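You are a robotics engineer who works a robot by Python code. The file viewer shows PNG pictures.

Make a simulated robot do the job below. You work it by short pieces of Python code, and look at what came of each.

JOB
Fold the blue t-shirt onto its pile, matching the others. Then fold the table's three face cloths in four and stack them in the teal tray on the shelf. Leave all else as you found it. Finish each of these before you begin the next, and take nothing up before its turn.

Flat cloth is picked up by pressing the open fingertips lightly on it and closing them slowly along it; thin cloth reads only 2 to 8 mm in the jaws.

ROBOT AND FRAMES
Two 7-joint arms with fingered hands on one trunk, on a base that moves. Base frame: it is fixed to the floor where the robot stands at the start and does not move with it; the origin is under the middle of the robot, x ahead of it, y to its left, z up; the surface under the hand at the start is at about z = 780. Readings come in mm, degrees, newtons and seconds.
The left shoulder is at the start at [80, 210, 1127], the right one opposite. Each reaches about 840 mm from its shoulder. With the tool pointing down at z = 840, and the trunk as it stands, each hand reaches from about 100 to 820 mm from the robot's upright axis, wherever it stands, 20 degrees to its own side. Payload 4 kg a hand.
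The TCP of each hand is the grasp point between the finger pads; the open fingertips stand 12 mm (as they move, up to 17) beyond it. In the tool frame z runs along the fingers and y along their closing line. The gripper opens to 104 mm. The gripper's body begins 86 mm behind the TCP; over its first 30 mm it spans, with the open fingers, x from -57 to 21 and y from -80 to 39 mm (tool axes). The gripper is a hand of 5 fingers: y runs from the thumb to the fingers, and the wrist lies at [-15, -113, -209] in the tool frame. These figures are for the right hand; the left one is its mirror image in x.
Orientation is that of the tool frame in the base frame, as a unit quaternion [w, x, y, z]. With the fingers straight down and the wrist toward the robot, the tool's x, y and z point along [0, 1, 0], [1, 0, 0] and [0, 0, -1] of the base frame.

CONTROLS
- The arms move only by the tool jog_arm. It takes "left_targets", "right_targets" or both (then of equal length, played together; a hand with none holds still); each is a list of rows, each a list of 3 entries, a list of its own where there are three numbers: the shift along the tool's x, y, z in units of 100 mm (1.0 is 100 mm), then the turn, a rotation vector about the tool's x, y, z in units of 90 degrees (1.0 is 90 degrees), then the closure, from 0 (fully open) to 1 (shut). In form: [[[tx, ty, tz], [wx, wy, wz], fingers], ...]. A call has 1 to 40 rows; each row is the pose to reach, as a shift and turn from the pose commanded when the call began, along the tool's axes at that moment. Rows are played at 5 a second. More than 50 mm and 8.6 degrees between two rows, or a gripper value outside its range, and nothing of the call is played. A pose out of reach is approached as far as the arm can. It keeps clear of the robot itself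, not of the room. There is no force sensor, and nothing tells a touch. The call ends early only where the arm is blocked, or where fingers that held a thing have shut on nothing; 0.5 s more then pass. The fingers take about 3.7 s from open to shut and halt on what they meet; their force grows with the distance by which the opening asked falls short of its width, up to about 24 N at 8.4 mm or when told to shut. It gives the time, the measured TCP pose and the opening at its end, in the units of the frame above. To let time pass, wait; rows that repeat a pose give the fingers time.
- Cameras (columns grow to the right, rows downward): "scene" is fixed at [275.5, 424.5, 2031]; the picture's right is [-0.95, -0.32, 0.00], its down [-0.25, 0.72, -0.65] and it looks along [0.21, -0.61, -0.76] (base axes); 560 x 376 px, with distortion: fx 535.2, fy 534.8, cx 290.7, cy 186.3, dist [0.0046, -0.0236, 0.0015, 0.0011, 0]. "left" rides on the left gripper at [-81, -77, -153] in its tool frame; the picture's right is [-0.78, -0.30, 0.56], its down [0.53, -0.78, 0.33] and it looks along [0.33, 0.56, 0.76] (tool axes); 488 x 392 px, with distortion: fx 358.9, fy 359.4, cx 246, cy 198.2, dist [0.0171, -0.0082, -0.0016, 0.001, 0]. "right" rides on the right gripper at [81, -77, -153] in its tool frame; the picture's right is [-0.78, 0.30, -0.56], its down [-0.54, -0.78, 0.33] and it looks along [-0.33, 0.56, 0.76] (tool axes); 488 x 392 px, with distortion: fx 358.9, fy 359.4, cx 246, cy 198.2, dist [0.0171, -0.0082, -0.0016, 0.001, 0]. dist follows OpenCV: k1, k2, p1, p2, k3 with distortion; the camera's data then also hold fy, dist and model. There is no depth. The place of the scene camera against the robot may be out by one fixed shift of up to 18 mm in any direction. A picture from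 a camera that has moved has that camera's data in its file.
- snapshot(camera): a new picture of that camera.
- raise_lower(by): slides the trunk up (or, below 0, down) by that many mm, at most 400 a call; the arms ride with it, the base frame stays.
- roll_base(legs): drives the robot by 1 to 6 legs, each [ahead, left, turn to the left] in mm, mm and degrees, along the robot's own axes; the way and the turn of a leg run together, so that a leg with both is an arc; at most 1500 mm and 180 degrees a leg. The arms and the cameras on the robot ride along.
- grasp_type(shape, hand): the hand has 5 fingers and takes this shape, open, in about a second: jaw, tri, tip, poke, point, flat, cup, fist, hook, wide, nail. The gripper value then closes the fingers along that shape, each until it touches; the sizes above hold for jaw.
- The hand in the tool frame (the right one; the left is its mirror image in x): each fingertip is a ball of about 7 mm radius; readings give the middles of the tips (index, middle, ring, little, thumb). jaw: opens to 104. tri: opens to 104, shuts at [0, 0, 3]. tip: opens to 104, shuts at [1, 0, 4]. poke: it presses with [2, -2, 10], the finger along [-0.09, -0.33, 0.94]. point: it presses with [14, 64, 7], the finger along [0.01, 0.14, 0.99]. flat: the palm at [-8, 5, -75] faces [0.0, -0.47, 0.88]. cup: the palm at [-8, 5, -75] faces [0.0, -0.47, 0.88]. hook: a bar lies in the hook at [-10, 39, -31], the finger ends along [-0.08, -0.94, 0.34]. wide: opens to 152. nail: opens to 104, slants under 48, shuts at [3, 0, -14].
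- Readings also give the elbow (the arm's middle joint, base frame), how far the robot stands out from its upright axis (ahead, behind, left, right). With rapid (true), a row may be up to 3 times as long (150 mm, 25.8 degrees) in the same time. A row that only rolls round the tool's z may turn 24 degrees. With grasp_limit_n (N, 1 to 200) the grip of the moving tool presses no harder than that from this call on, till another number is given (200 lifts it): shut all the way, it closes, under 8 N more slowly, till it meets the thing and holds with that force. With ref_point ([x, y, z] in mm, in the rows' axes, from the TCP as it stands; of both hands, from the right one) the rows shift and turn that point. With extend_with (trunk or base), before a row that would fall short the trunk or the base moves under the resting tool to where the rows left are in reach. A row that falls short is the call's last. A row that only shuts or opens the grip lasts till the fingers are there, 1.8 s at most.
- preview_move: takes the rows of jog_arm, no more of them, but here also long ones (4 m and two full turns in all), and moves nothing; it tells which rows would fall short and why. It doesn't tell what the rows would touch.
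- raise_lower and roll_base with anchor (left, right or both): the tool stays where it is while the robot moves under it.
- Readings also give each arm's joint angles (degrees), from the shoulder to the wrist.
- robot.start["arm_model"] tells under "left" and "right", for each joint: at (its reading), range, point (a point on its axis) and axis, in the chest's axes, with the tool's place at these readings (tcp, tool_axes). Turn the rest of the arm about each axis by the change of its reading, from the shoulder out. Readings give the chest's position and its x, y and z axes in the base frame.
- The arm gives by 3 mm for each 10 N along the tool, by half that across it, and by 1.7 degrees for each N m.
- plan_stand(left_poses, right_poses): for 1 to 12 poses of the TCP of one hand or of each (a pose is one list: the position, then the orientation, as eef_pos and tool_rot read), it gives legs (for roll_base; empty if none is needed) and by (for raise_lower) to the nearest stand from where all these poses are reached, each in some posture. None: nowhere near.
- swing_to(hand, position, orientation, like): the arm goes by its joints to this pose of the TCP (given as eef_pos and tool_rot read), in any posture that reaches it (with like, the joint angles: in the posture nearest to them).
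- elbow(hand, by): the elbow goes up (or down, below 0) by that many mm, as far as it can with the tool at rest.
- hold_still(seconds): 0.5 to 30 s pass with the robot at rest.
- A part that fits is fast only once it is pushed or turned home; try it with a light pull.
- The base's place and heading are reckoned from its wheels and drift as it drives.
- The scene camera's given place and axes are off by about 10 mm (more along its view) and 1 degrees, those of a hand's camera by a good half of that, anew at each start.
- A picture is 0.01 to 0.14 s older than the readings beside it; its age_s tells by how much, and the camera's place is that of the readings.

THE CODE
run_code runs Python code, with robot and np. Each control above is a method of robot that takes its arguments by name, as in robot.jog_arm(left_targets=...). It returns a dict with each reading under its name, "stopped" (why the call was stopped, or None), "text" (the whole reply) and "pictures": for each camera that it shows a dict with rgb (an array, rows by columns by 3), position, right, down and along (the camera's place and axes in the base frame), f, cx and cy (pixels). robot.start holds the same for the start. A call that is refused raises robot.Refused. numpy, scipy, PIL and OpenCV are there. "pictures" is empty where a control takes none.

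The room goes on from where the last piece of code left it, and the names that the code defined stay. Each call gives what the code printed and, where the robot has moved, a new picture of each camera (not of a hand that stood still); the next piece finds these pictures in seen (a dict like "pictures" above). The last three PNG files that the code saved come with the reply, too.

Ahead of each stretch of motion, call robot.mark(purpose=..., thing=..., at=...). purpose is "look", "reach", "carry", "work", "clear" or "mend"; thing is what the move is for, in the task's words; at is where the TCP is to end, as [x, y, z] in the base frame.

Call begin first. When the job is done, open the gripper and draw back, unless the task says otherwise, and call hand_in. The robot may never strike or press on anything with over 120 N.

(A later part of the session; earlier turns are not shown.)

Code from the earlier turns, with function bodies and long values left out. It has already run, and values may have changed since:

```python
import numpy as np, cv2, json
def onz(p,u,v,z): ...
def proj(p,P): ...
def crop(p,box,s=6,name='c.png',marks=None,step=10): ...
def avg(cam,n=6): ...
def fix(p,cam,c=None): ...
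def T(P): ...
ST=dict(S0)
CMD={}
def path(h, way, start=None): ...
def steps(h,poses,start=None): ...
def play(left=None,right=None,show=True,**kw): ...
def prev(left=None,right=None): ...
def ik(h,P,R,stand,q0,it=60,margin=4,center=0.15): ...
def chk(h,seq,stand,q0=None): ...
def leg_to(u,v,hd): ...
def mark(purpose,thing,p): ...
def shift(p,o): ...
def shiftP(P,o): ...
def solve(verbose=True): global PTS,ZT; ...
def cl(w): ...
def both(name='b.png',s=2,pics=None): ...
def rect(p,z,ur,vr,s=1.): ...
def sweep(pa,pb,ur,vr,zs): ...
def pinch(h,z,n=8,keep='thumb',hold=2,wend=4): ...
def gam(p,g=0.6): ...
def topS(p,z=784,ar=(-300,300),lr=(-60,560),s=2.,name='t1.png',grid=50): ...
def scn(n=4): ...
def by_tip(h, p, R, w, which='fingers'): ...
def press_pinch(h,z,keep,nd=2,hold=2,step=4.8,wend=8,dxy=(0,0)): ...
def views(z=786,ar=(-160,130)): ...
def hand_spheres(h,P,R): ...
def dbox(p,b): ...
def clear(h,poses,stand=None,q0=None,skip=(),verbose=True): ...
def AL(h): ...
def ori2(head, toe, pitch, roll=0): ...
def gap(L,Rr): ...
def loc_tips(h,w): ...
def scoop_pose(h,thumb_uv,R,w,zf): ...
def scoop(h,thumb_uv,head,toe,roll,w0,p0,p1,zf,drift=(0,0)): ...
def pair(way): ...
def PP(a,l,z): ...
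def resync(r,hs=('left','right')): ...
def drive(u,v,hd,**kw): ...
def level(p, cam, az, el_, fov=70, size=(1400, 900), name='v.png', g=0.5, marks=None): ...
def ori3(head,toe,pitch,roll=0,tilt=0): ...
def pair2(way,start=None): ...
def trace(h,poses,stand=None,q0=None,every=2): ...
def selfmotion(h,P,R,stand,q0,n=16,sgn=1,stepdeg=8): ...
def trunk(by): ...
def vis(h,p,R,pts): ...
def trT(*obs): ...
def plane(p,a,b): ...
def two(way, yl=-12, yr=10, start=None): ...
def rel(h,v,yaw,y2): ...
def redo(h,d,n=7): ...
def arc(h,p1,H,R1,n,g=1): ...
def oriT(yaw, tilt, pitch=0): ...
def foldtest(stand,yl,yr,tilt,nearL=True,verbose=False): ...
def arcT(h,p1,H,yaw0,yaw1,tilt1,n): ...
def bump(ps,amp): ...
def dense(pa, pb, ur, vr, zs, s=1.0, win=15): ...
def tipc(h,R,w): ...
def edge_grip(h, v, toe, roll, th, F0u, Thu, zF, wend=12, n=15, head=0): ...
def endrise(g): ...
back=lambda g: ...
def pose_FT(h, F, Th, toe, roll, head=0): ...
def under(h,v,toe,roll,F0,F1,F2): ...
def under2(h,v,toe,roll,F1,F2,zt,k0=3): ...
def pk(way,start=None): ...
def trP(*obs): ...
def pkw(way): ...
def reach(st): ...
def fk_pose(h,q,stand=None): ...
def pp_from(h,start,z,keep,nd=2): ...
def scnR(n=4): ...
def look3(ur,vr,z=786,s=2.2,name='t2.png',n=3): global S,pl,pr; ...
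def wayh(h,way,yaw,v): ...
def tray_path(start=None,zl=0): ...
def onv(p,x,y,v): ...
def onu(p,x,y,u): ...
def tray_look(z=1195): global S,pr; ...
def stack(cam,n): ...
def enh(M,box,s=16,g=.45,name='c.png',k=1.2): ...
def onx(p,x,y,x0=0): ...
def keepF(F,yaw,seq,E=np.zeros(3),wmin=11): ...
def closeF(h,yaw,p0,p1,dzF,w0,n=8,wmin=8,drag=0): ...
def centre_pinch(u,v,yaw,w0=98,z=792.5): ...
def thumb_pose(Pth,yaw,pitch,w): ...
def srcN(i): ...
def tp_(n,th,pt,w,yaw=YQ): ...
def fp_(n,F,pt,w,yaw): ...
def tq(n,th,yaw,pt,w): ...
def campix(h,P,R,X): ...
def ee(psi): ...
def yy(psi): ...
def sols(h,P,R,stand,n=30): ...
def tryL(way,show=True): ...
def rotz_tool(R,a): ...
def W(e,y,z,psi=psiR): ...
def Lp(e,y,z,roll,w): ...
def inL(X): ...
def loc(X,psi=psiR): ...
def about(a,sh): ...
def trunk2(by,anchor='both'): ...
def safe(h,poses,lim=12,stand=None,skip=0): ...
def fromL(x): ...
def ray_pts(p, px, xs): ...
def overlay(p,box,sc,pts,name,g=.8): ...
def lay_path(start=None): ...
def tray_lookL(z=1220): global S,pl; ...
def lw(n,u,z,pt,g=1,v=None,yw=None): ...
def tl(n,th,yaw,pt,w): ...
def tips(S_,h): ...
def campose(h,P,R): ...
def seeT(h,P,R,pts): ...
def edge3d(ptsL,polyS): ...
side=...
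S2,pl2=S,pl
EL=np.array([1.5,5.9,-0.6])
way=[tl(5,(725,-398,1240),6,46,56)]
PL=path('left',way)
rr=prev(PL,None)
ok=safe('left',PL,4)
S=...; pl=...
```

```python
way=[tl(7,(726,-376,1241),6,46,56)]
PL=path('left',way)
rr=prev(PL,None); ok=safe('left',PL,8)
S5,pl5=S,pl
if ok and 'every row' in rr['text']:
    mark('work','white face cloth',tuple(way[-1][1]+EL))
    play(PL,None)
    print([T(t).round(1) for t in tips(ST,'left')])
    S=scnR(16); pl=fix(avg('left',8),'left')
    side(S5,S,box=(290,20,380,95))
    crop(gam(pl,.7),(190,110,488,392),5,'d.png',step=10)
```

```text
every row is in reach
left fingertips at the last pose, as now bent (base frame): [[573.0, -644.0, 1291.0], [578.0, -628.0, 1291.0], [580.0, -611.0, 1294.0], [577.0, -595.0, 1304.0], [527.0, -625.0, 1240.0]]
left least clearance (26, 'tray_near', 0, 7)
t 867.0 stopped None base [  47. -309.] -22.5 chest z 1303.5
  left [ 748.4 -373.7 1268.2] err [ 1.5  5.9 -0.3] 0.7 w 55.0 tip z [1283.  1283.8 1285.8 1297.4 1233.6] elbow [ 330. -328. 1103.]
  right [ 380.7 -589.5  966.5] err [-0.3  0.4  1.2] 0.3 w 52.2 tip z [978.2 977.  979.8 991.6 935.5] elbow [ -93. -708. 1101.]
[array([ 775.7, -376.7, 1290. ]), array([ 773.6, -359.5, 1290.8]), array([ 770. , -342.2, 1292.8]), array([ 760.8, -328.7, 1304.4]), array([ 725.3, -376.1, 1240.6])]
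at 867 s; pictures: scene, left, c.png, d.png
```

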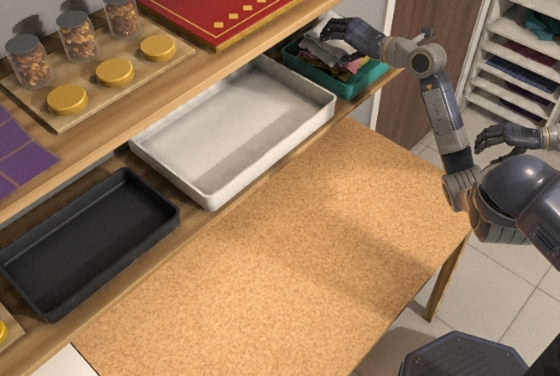

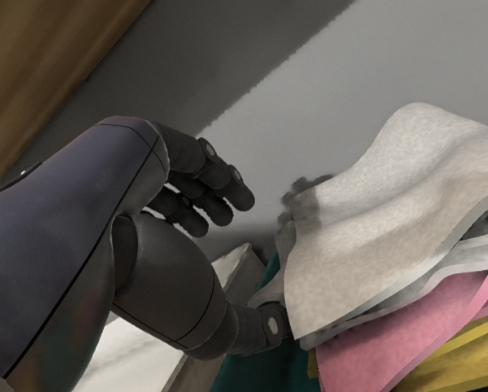

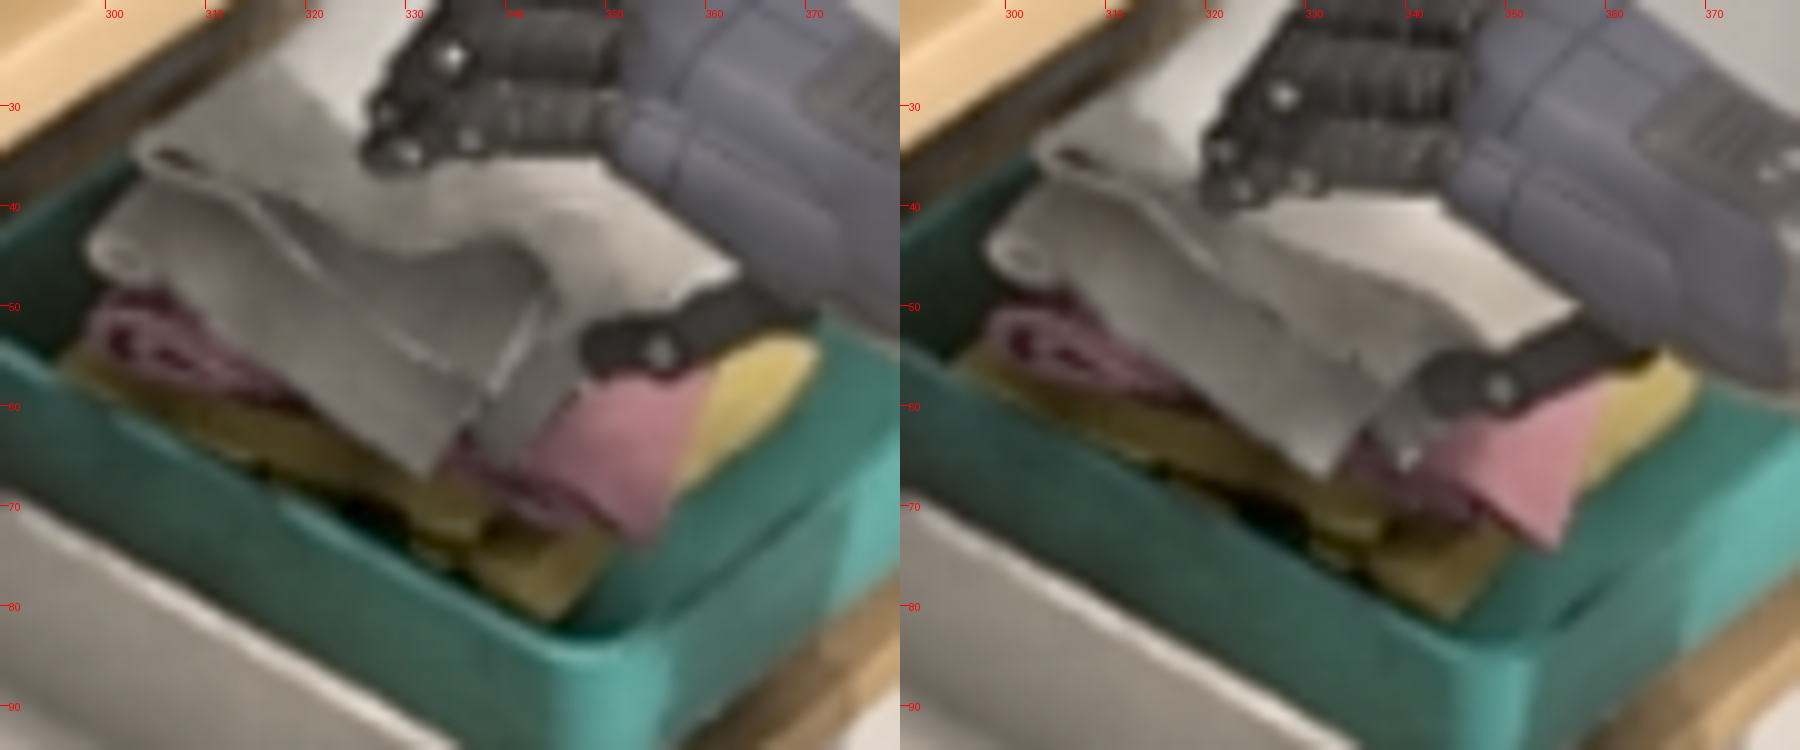

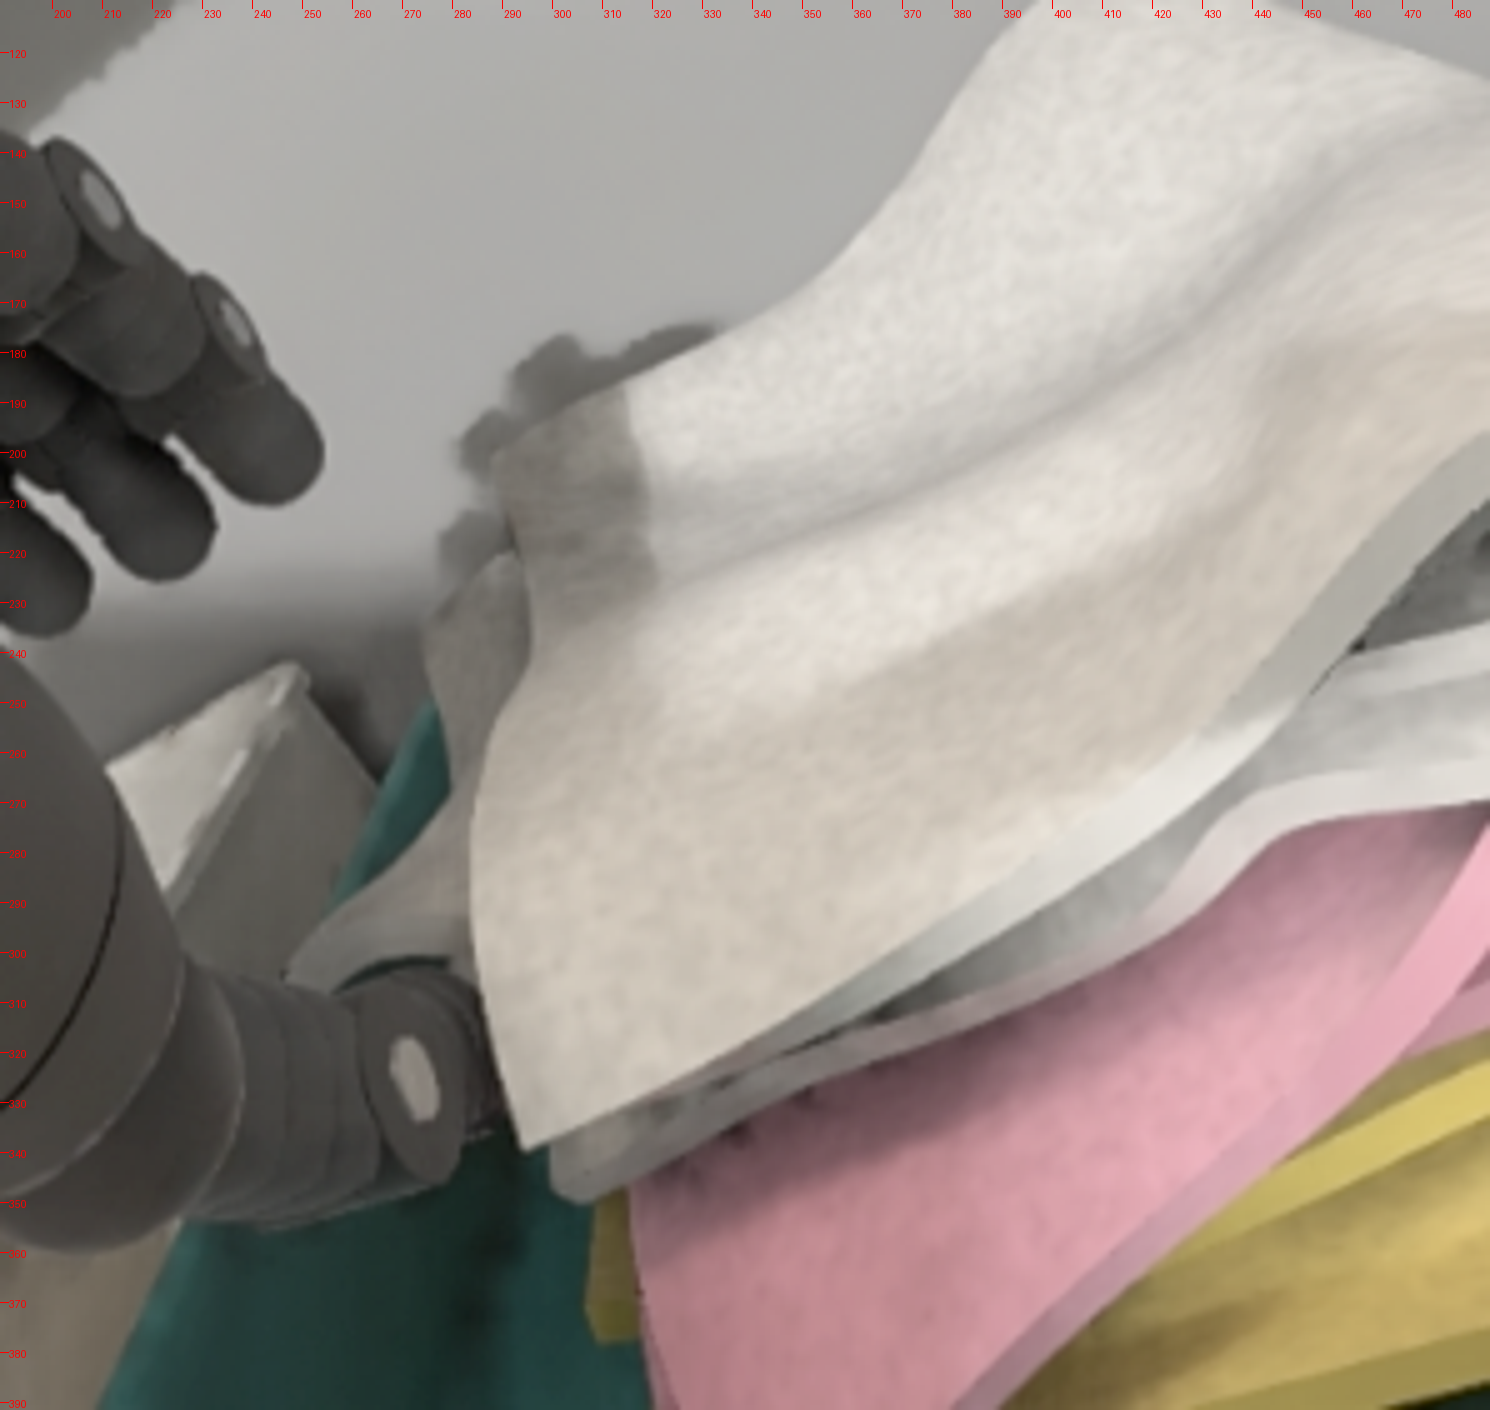

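```python
for z in (1222,1228,1234,1240):
    X=onz(pl,294,340,z); print(z,T(X).round(0),proj(S,X).round(1))
print('ply4',trT((S,340,66),(pl,305,350)),'ply3',trT((S,332,67),(pl,246,304)))
print('left edge'); edge3d([(288,320),(284,290),(286,260),(296,238)],[(350,56),(347,53),(343,49),(335,45.5),(325,41.5),(318,38.5),(312,37)])
crop(gam(S,.8),(320,35,365,80),24,'c.png',step=5)
```

```text
1222 [ 733. -373. 1222.] [[340.9  63.8]]
1228 [ 724. -379. 1228.] [[345.5  62.1]]
1234 [ 715. -385. 1234.] [[350.2  60.4]]
1240 [ 706. -392. 1240.] [[354.9  58.7]]
ply4 (array([ 735.6, -373.3, 1213.4]), array([0.6, 0.6])) ply3 (array([ 744.3, -347. , 1235. ]), array([10.8, 10.8]))
left edge
(288, 320) (array([ 718.4, -387.9, 1243.2]), array([0.8, 0.8]))
(284, 290) (array([ 731.5, -387.6, 1250. ]), array([0., 0.]))
(286, 260) (array([ 754.2, -386.4, 1254.3]), array([0., 0.]))
(296, 238) (array([ 783.3, -385.8, 1252.5]), array([0.1, 0.1]))
at 867 s; pictures: c.png
```

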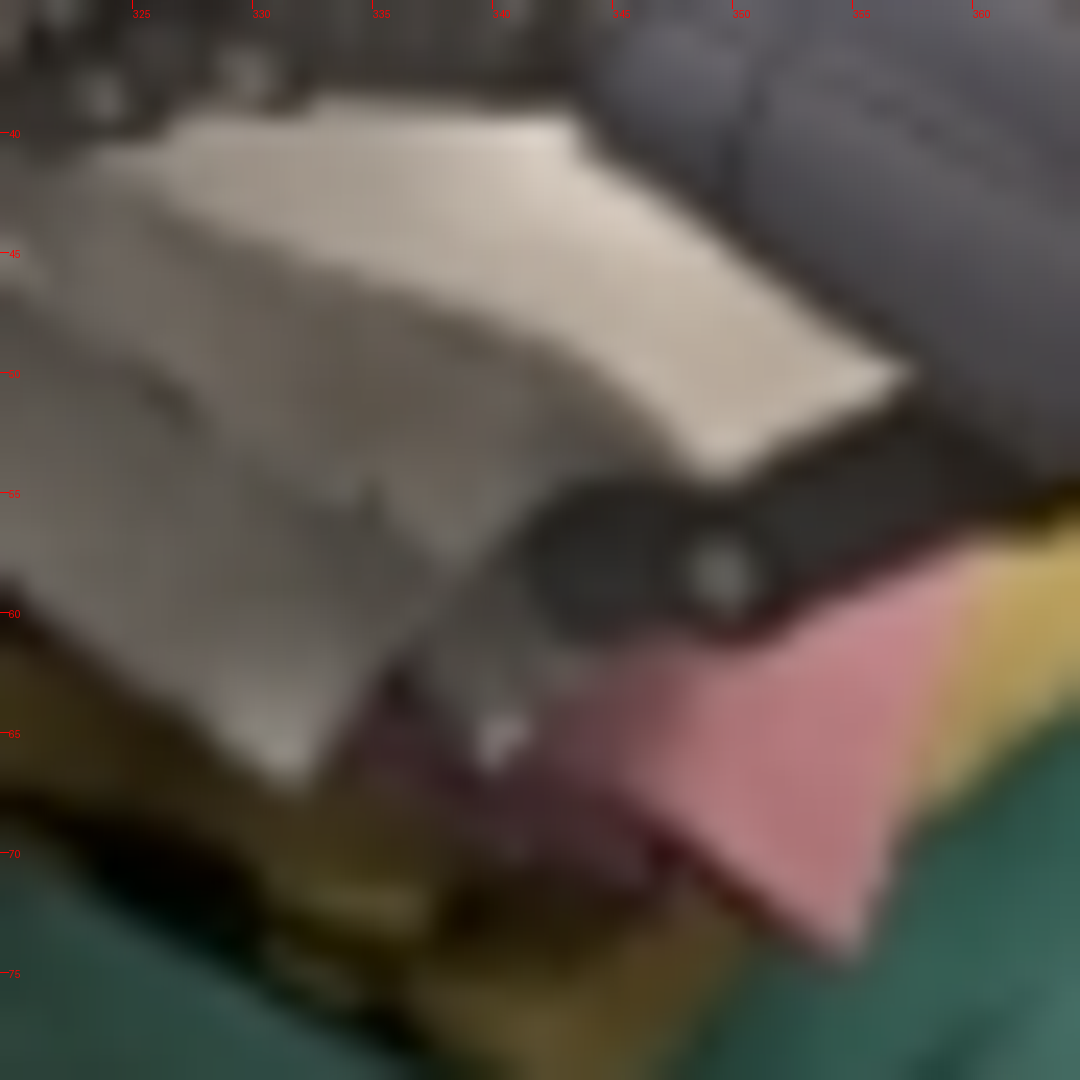

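```python
way=[tl(3,(703,-377,1238),6,44,56),tl(3,(699,-400,1230),6,42,56),tl(2,(704,-404,1218),6,41,56)]
PL=path('left',way)
rr=prev(PL,None); ok=safe('left',PL,4)
S6,pl6=S,pl
if ok and 'every row' in rr['text']:
    mark('reach','white face cloth',tuple(way[-1][1]+EL))
    play(PL,None)
    print([T(t).round(1) for t in tips(ST,'left')])
    S=scnR(16); pl=fix(avg('left',8),'left')
    side(S2,S,box=(290,20,380,95))
    crop(gam(pl,.7),(190,110,488,392),5,'d.png',step=10)
```

```text
every row is in reach
left fingertips at the last pose, as now bent (base frame): [[546.0, -663.0, 1264.0], [551.0, -647.0, 1263.0], [553.0, -630.0, 1266.0], [552.0, -614.0, 1277.0], [496.0, -643.0, 1218.0]]
left least clearance (9, 'tray_near', 7, 7)
t 869.1 stopped None base [  47. -309.] -22.5 chest z 1303.5
  left [ 729.1 -401.7 1243. ] err [ 2.   5.7 -0.4] 0.7 w 55.0 tip z [1255.5 1256.4 1258.6 1270.8 1210.3] elbow [ 315. -337. 1103.]
  right [ 380.7 -589.6  966.4] err [-0.3  0.3  1.1] 0.3 w 52.2 tip z [978.1 976.9 979.7 991.5 935.4] elbow [ -93. -708. 1101.]
[array([ 758.2, -404.6, 1262.5]), array([ 756. , -387.4, 1263.4]), array([ 752.7, -370. , 1265.6]), array([ 744.4, -356.5, 1277.8]), array([ 703.9, -404.3, 1217.3])]
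at 869 s; pictures: scene, left, c.png, d.png
```

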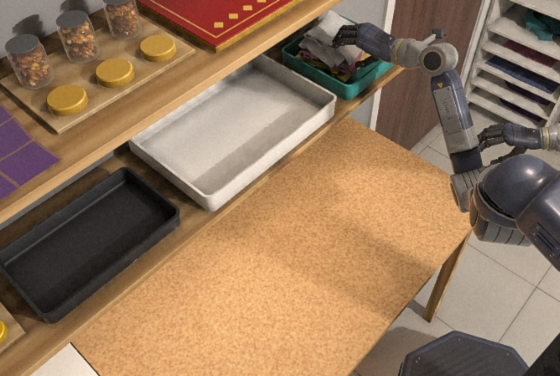

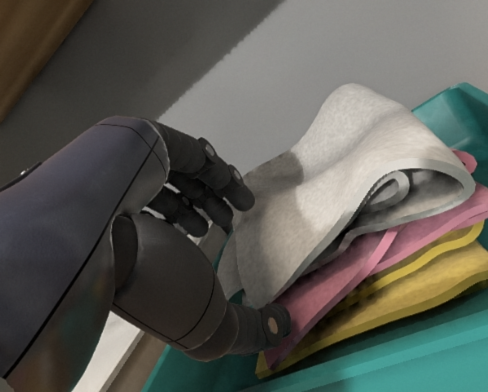

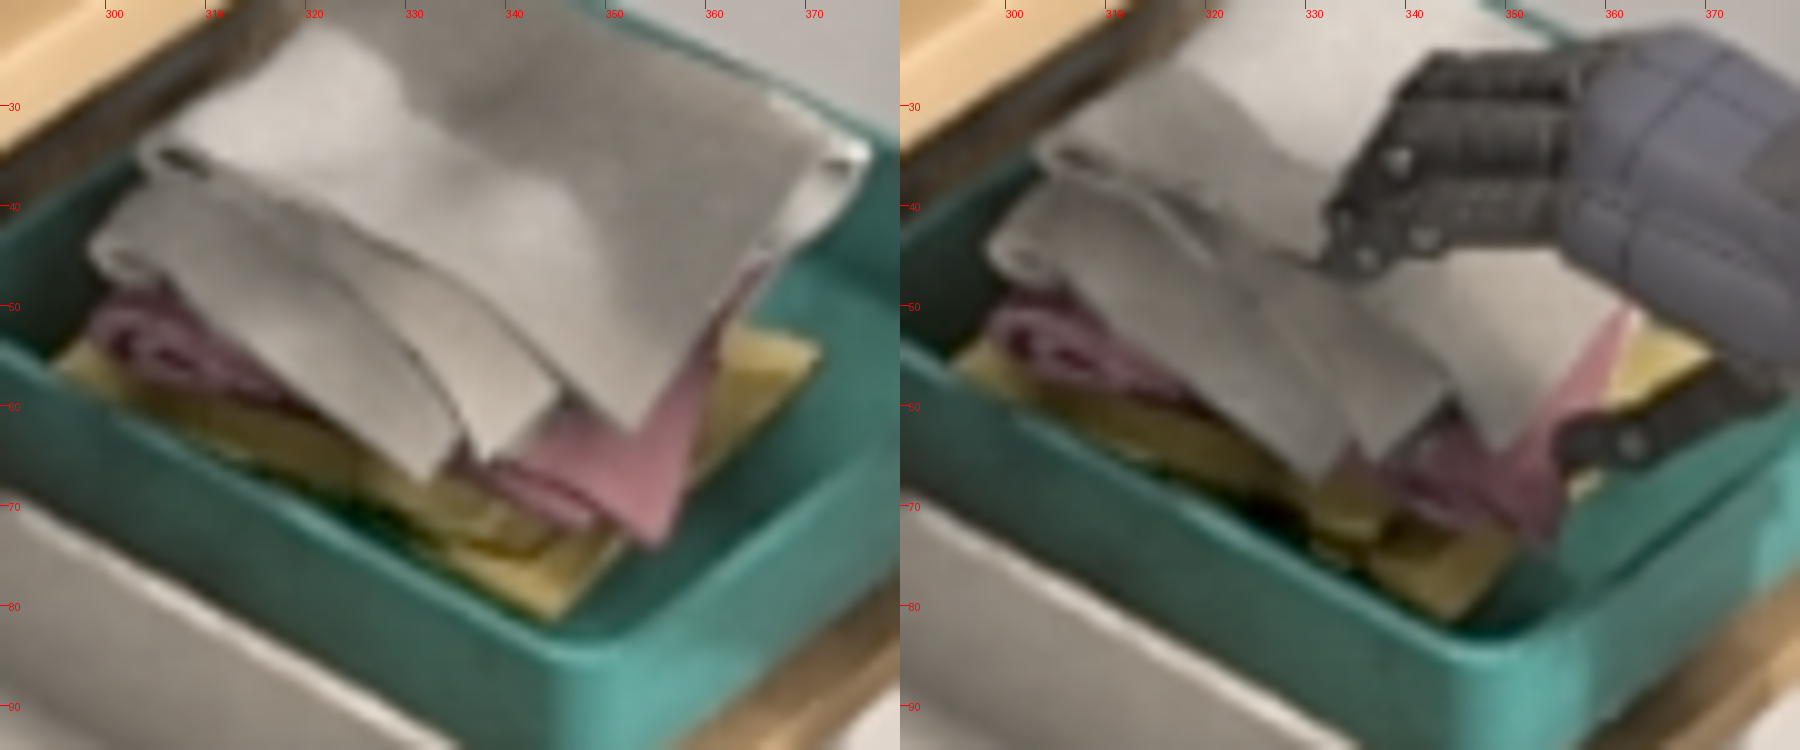

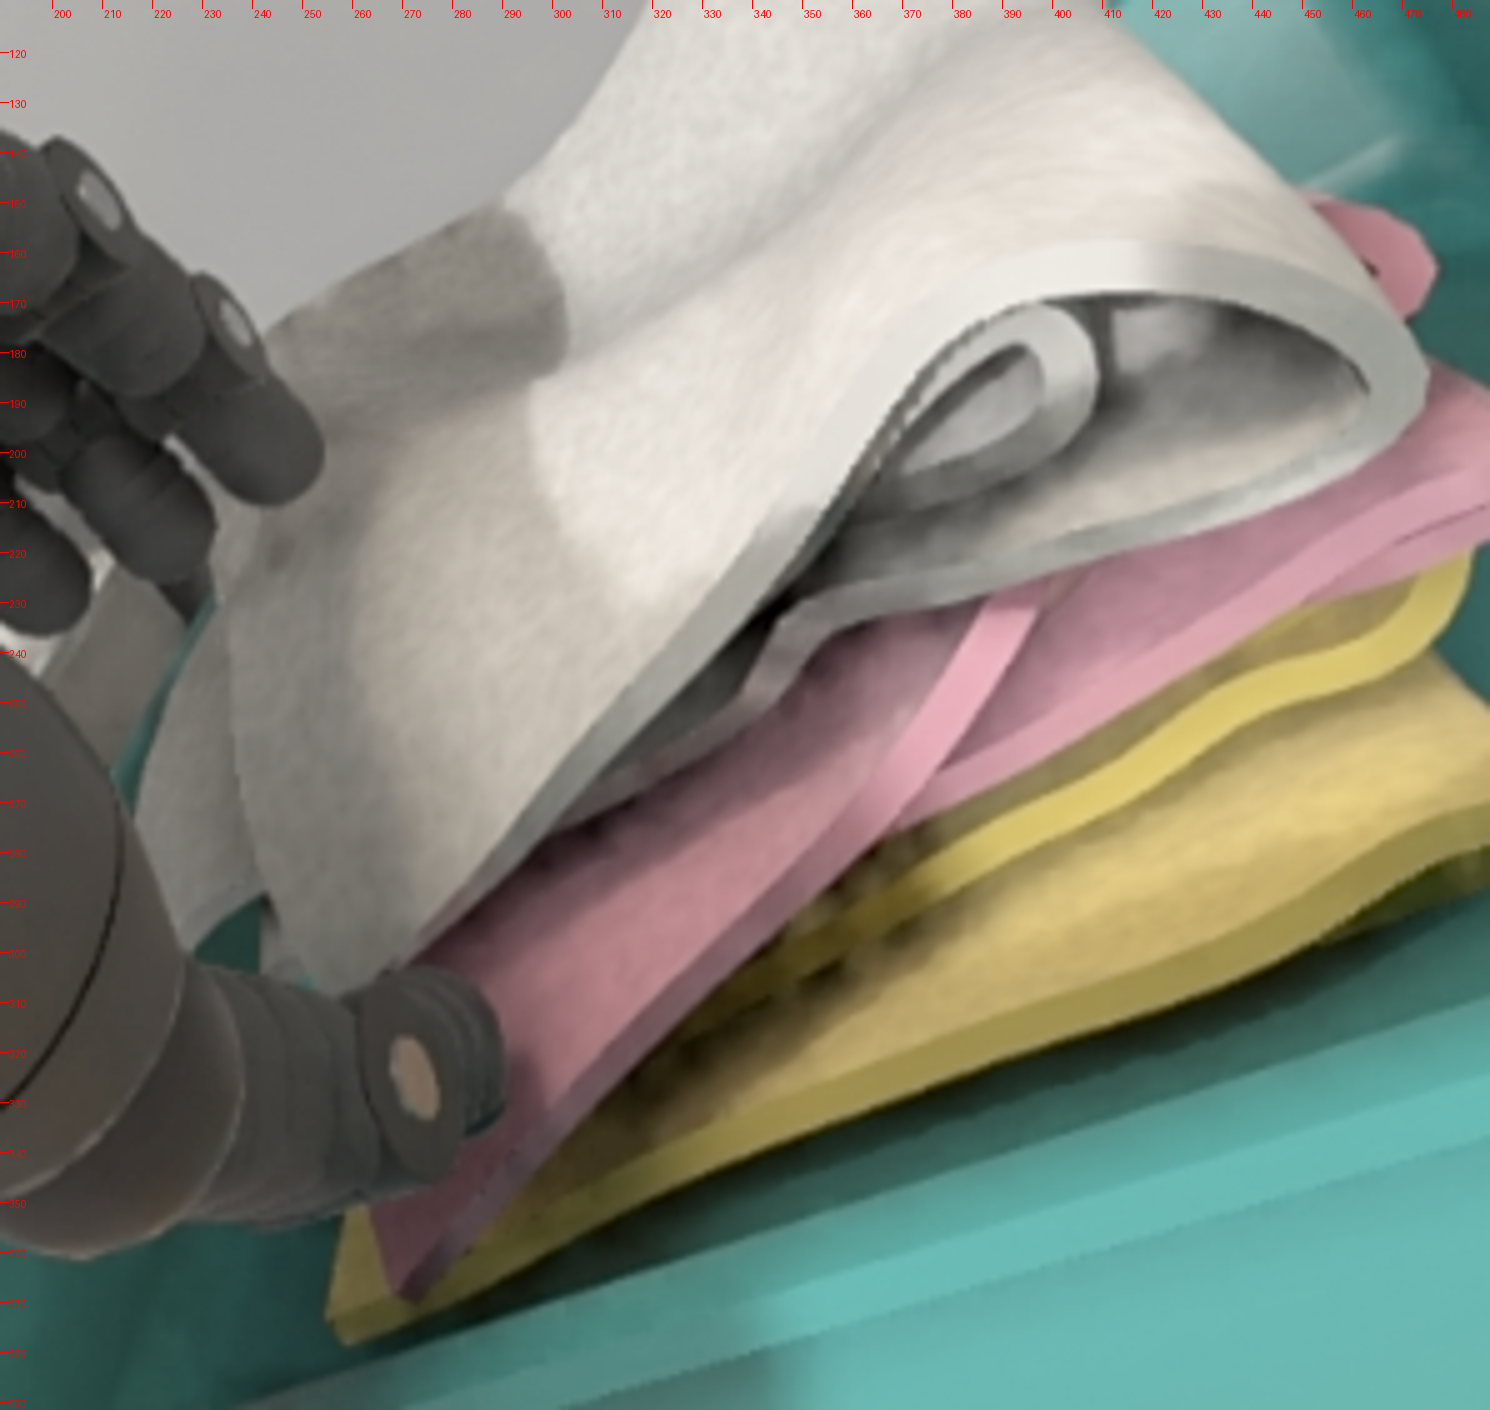

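```python
for z in (1215,1219,1223):
    X=onz(S,349.5,65,z); print(z,T(X).round(0),proj(pl,X).round(0))
way=[tl(3,(717,-401,1214.5),6,42,56),tl(3,(727,-400,1217),6,43,56),tl(3,(729,-400,1231),6,40,56),tl(3,(729,-400,1243),6,33,56)]
PL=path('left',way)
rr=prev(PL,None); ok=safe('left',PL,2)
S7,pl7=S,pl
if ok and 'every row' in rr['text']:
    mark('reach','white face cloth',tuple(way[-1][1]+EL))
    play(PL,None)
    print([T(t).round(1) for t in tips(ST,'left')])
    S=scnR(16); pl=fix(avg('left',8),'left')
    side(S7,S,box=(290,20,380,95))
    crop(gam(pl,.7),(170,110,470,392),5,'d.png',step=10)
```

```text
1215 [ 720. -391. 1215.] [[262. 311.]]
1219 [ 717. -386. 1219.] [[250. 313.]]
1223 [ 714. -382. 1223.] [[238. 314.]]
every row is in reach
left fingertips at the last pose, as now bent (base frame): [[576.0, -670.0, 1281.0], [581.0, -654.0, 1281.0], [584.0, -637.0, 1284.0], [584.0, -622.0, 1295.0], [520.0, -648.0, 1243.0]]
left least clearance (4, 'tray_near', 2, 7)
t 871.9 stopped None base [  47. -309.] -22.5 chest z 1303.5
  left [ 756.4 -396.5 1264.4] err [ 1.1  6.5 -0.4] 0.5 w 55.0 tip z [1272.6 1273.5 1275.9 1289.  1235.7] elbow [ 351. -357. 1153.]
  right [ 380.7 -589.6  966.4] err [-0.3  0.3  1.1] 0.3 w 52.2 tip z [978.1 976.9 979.7 991.5 935.4] elbow [ -93. -708. 1101.]
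[array([ 788. , -399.2, 1279.6]), array([ 786. , -382. , 1280.5]), array([ 783. , -364.7, 1282.9]), array([ 776.6, -350.9, 1296. ]), array([ 727.7, -399.4, 1242.7])]
at 872 s; pictures: scene, left, c.png, d.png
```

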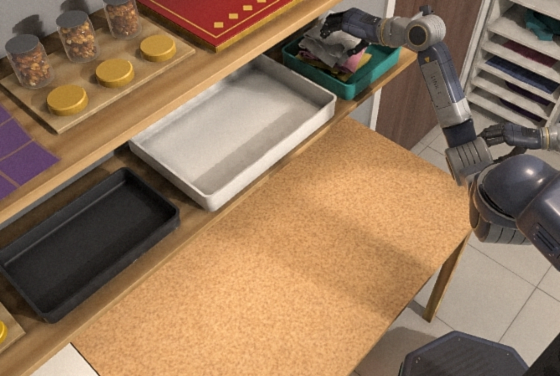

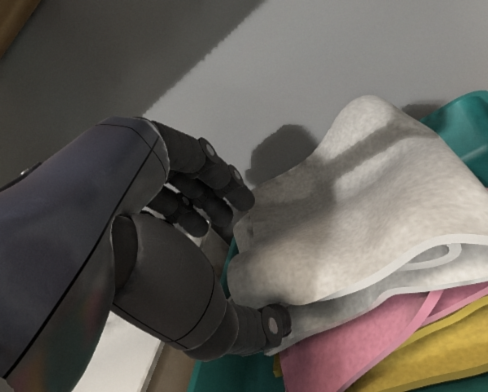

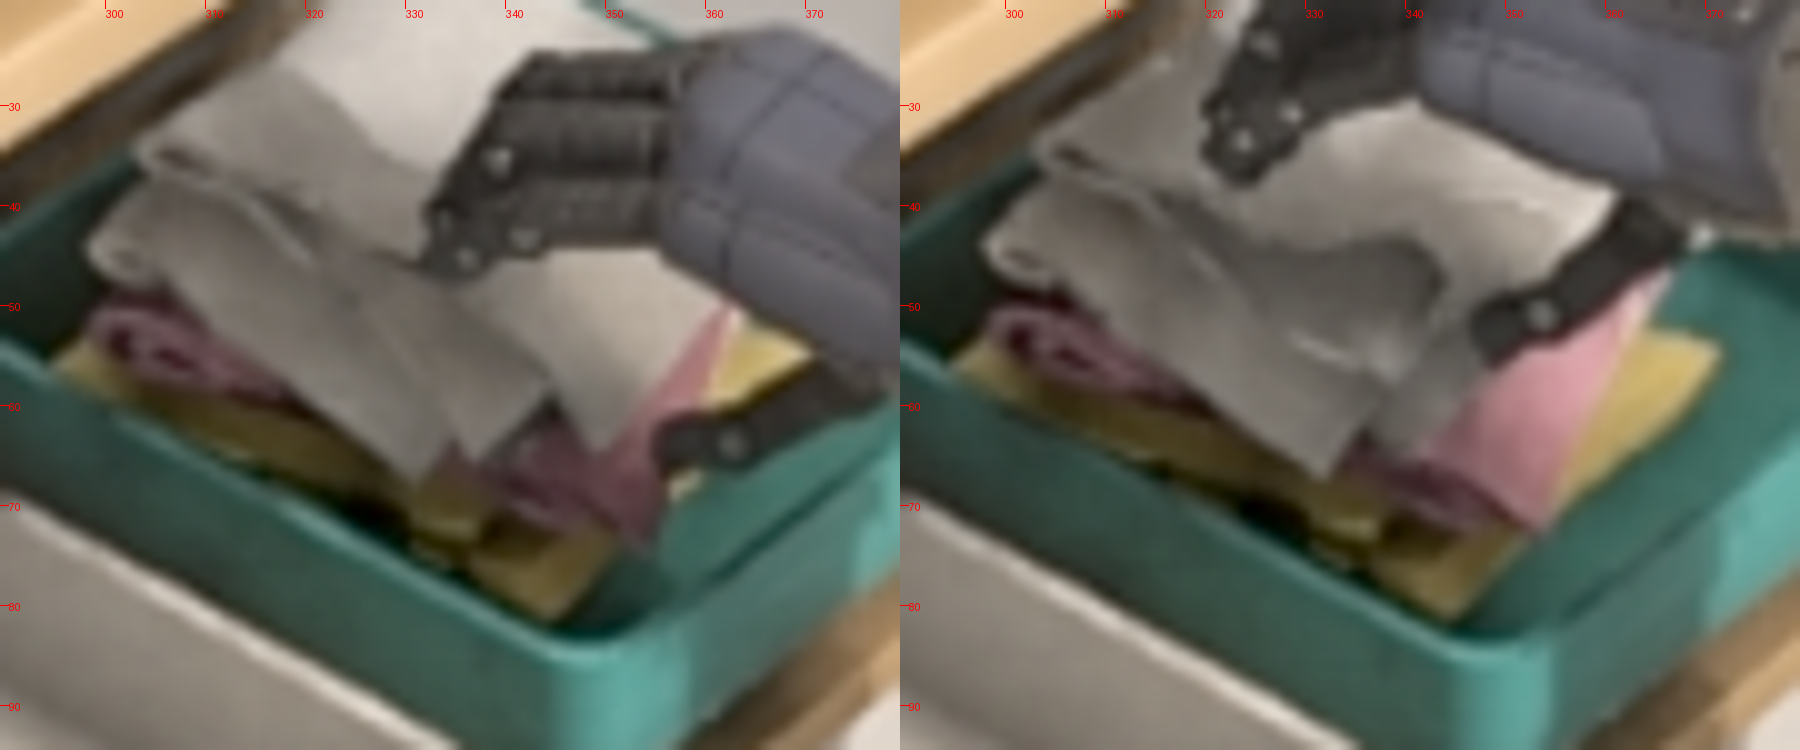

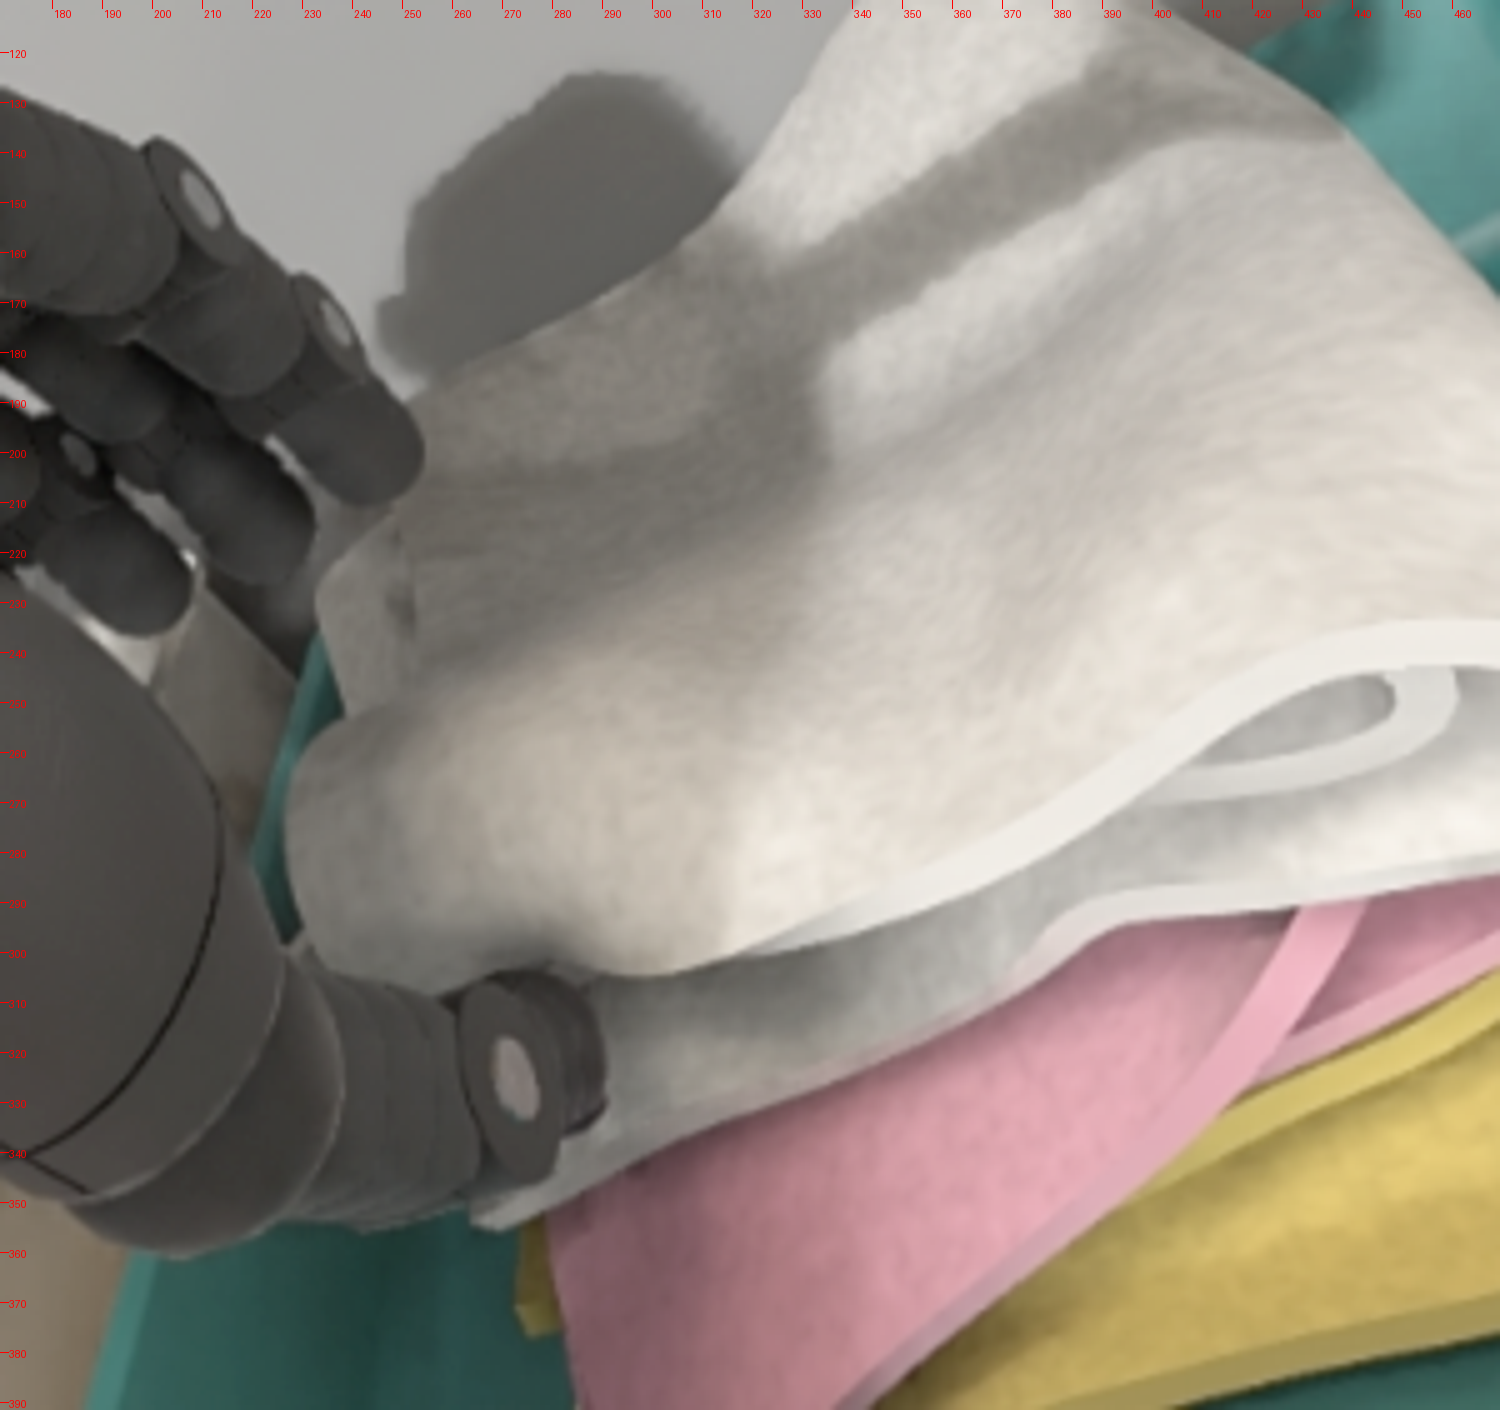

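```python
q=tl(9,(729,-400,1243),6,32,8)
way=[q,(2,q[1],q[2],1.0)]
PL=path('left',way)
rr=prev(PL,None); ok=safe('left',PL,8)
S8,pl8=S,pl
if ok and 'every row' in rr['text']:
    mark('reach','white face cloth',tuple(way[-1][1]+EL))
    play(PL,None)
    print([T(t).round(1) for t in tips(ST,'left')])
    S=scnR(16); pl=fix(avg('left',8),'left')
    side(S8,S,box=(290,20,380,95))
    crop(gam(pl,.7),(170,90,488,392),4,'d.png',step=10)
```

```text
every row is in reach
left fingertips at the last pose, as now bent (base frame): [[557.0, -665.0, 1267.0], [562.0, -649.0, 1267.0], [565.0, -632.0, 1270.0], [565.0, -616.0, 1282.0], [501.0, -643.0, 1230.0]]
left least clearance (28, 'tray_near', 7, 7)
t 874.8 stopped None base [  47. -309.] -22.5 chest z 1303.5
  left [ 737.  -399.5 1251.9] err [1.5 5.6 0.4] 0.7 w 9.8 tip z [1248.4 1249.6 1248.1 1260.7 1242.7] elbow [ 338. -357. 1140.]
  right [ 380.7 -589.7  966.4] err [-0.4  0.1  1.1] 0.3 w 52.2 tip z [978.1 976.9 979.7 991.5 935.4] elbow [ -93. -708. 1101.]
[array([ 751.2, -403.5, 1255.4]), array([ 747.2, -386.8, 1256.6]), array([ 741.3, -370.5, 1255.1]), array([ 734.2, -358. , 1267.7]), array([ 733.8, -402.1, 1249.7])]
at 875 s; pictures: scene, left, c.png, d.png
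```

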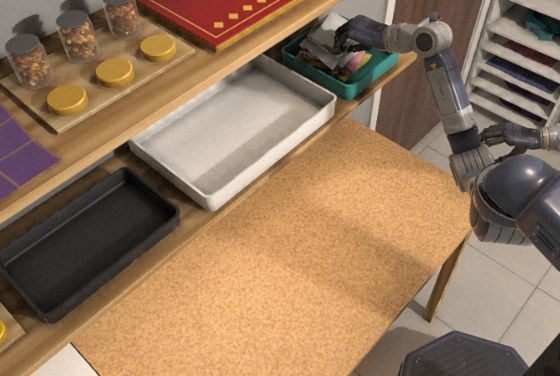

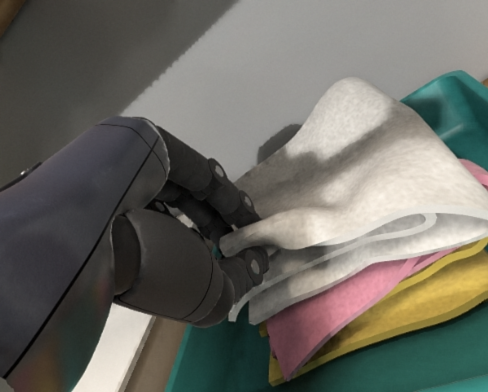

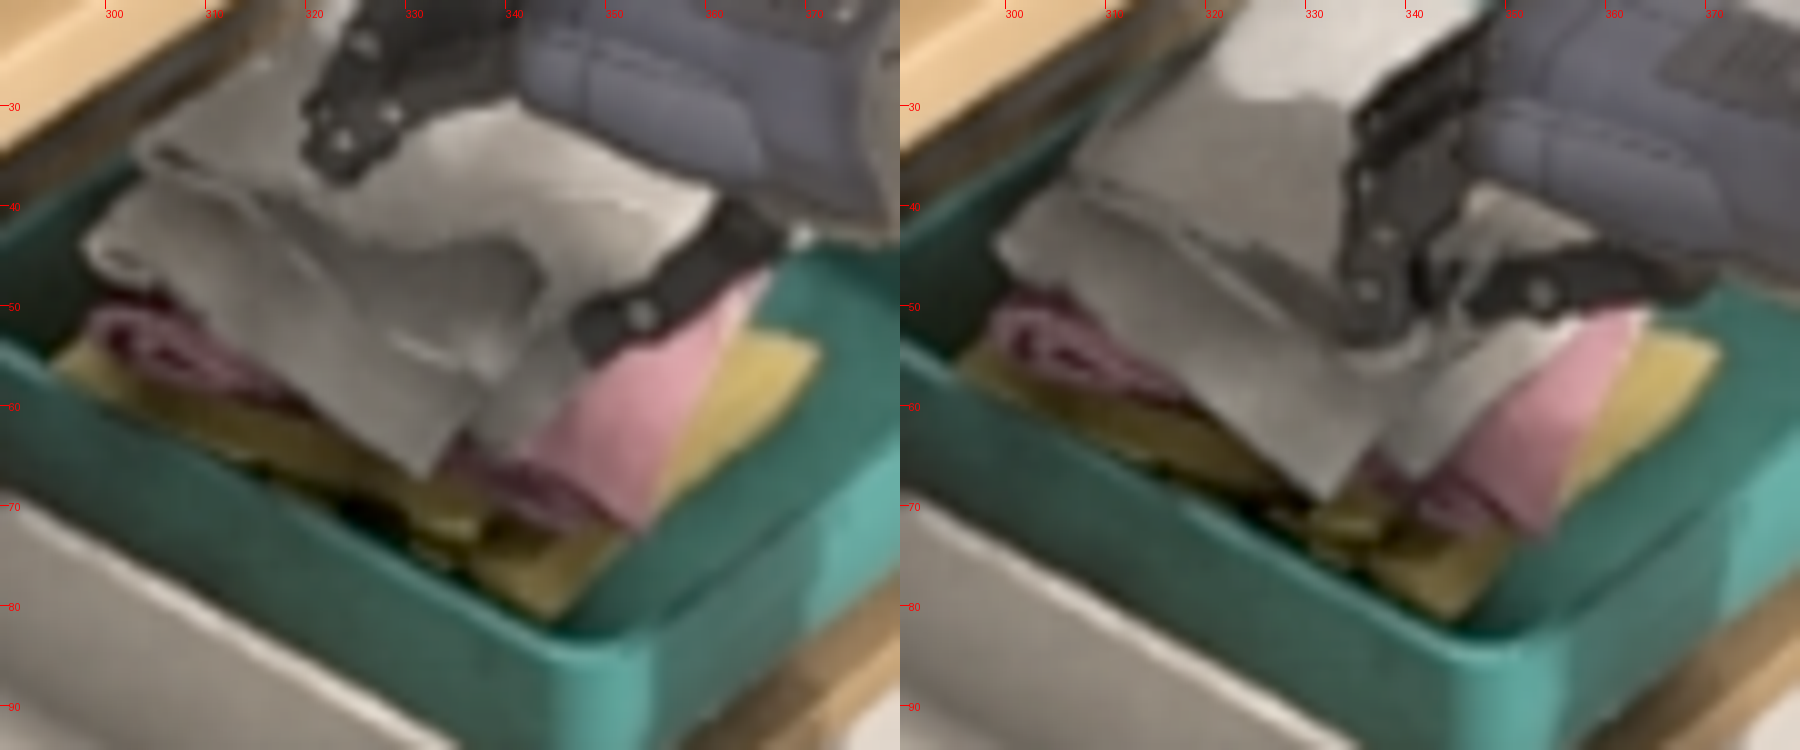

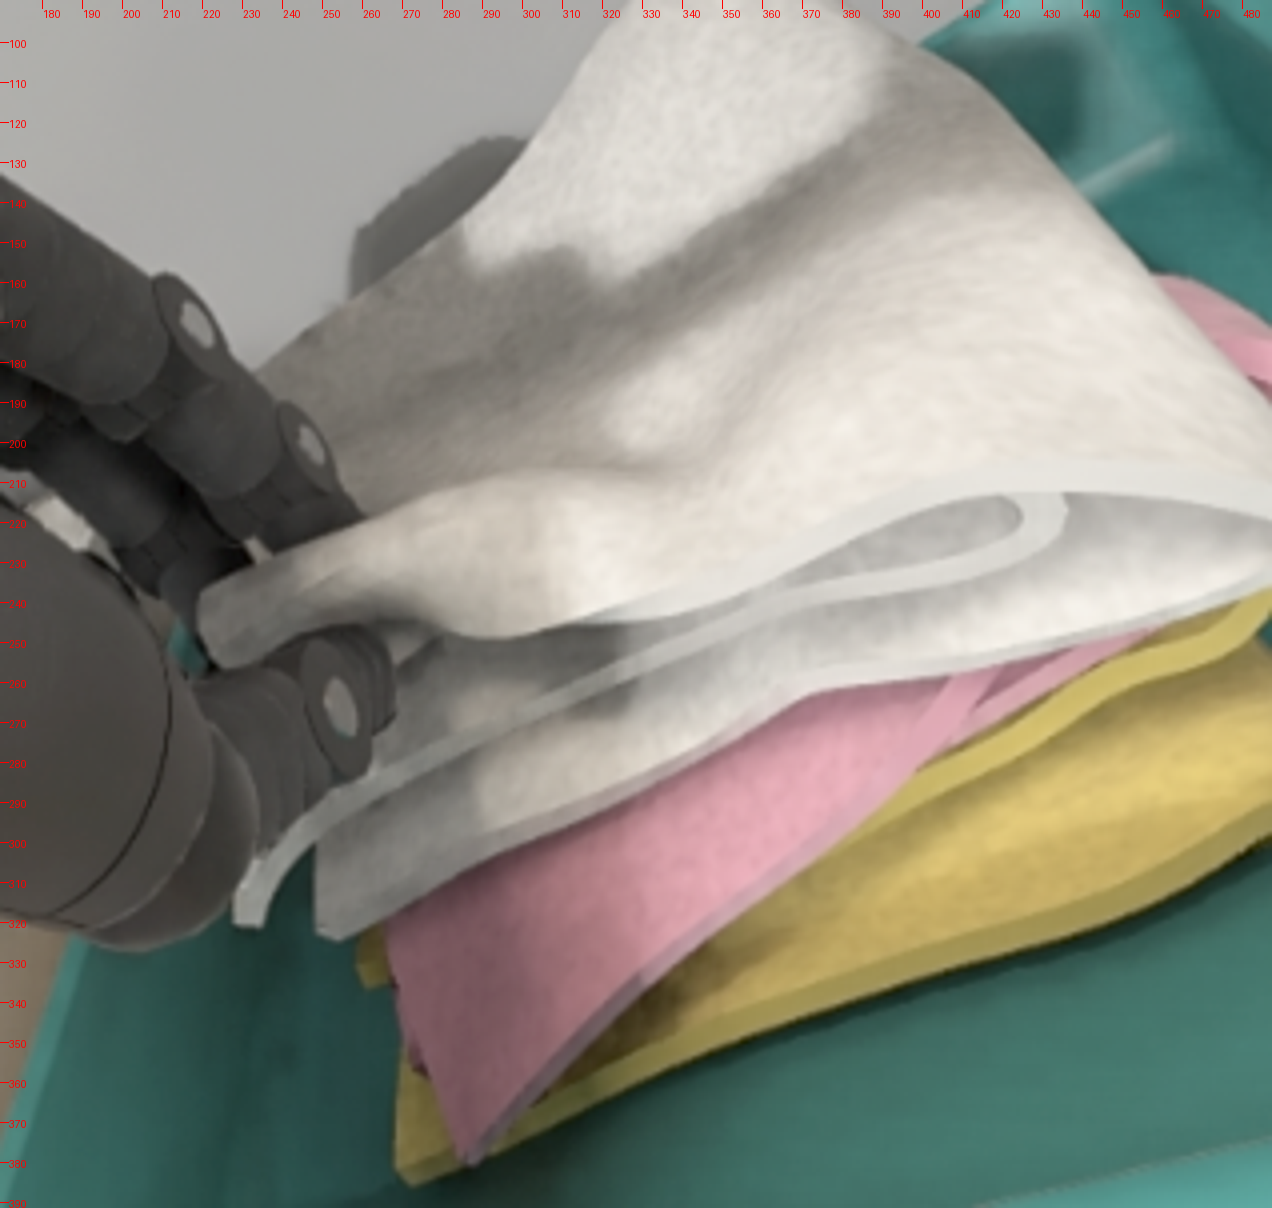

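```python
P0=T(CMD['left'][0]); R0=CMD['left'][1]
way=[(3,P0+np.array([2,3,7]),R0,1.0),(6,P0+np.array([7,21,7]),R0,1.0)]
PL=path('left',way)
rr=prev(PL,None); ok=safe('left',PL,8)
S9,pl9=S,pl
if ok and 'every row' in rr['text']:
    mark('work','white face cloth',tuple(way[-1][1]+EL))
    play(PL,None)
    S=scnR(16); pl=fix(avg('left',8),'left')
    side(S9,S,box=(290,10,380,95))
    crop(gam(pl,.7),(170,70,488,392),4,'d.png',step=10)
```

```text
every row is in reach
left fingertips at the last pose, as now bent (base frame): [[555.0, -643.0, 1263.0], [557.0, -626.0, 1262.0], [557.0, -609.0, 1262.0], [556.0, -594.0, 1274.0], [539.0, -635.0, 1256.0]]
left least clearance (30, 'tray_near', 0, 7)
t 877.1 stopped None base [  47. -309.] -22.5 chest z 1303.5
  left [ 743.8 -378.  1258.4] err [ 1.3  6.  -0.1] 0.7 w 4.5 tip z [1253.8 1252.3 1253.1 1263.8 1248.2] elbow [ 346. -352. 1143.]
  right [ 380.7 -589.7  966.4] err [-0.4  0.1  1.1] 0.3 w 52.2 tip z [978.1 976.9 979.7 991.5 935.4] elbow [ -93. -708. 1101.]
at 877 s; pictures: scene, left, c.png, d.png
```

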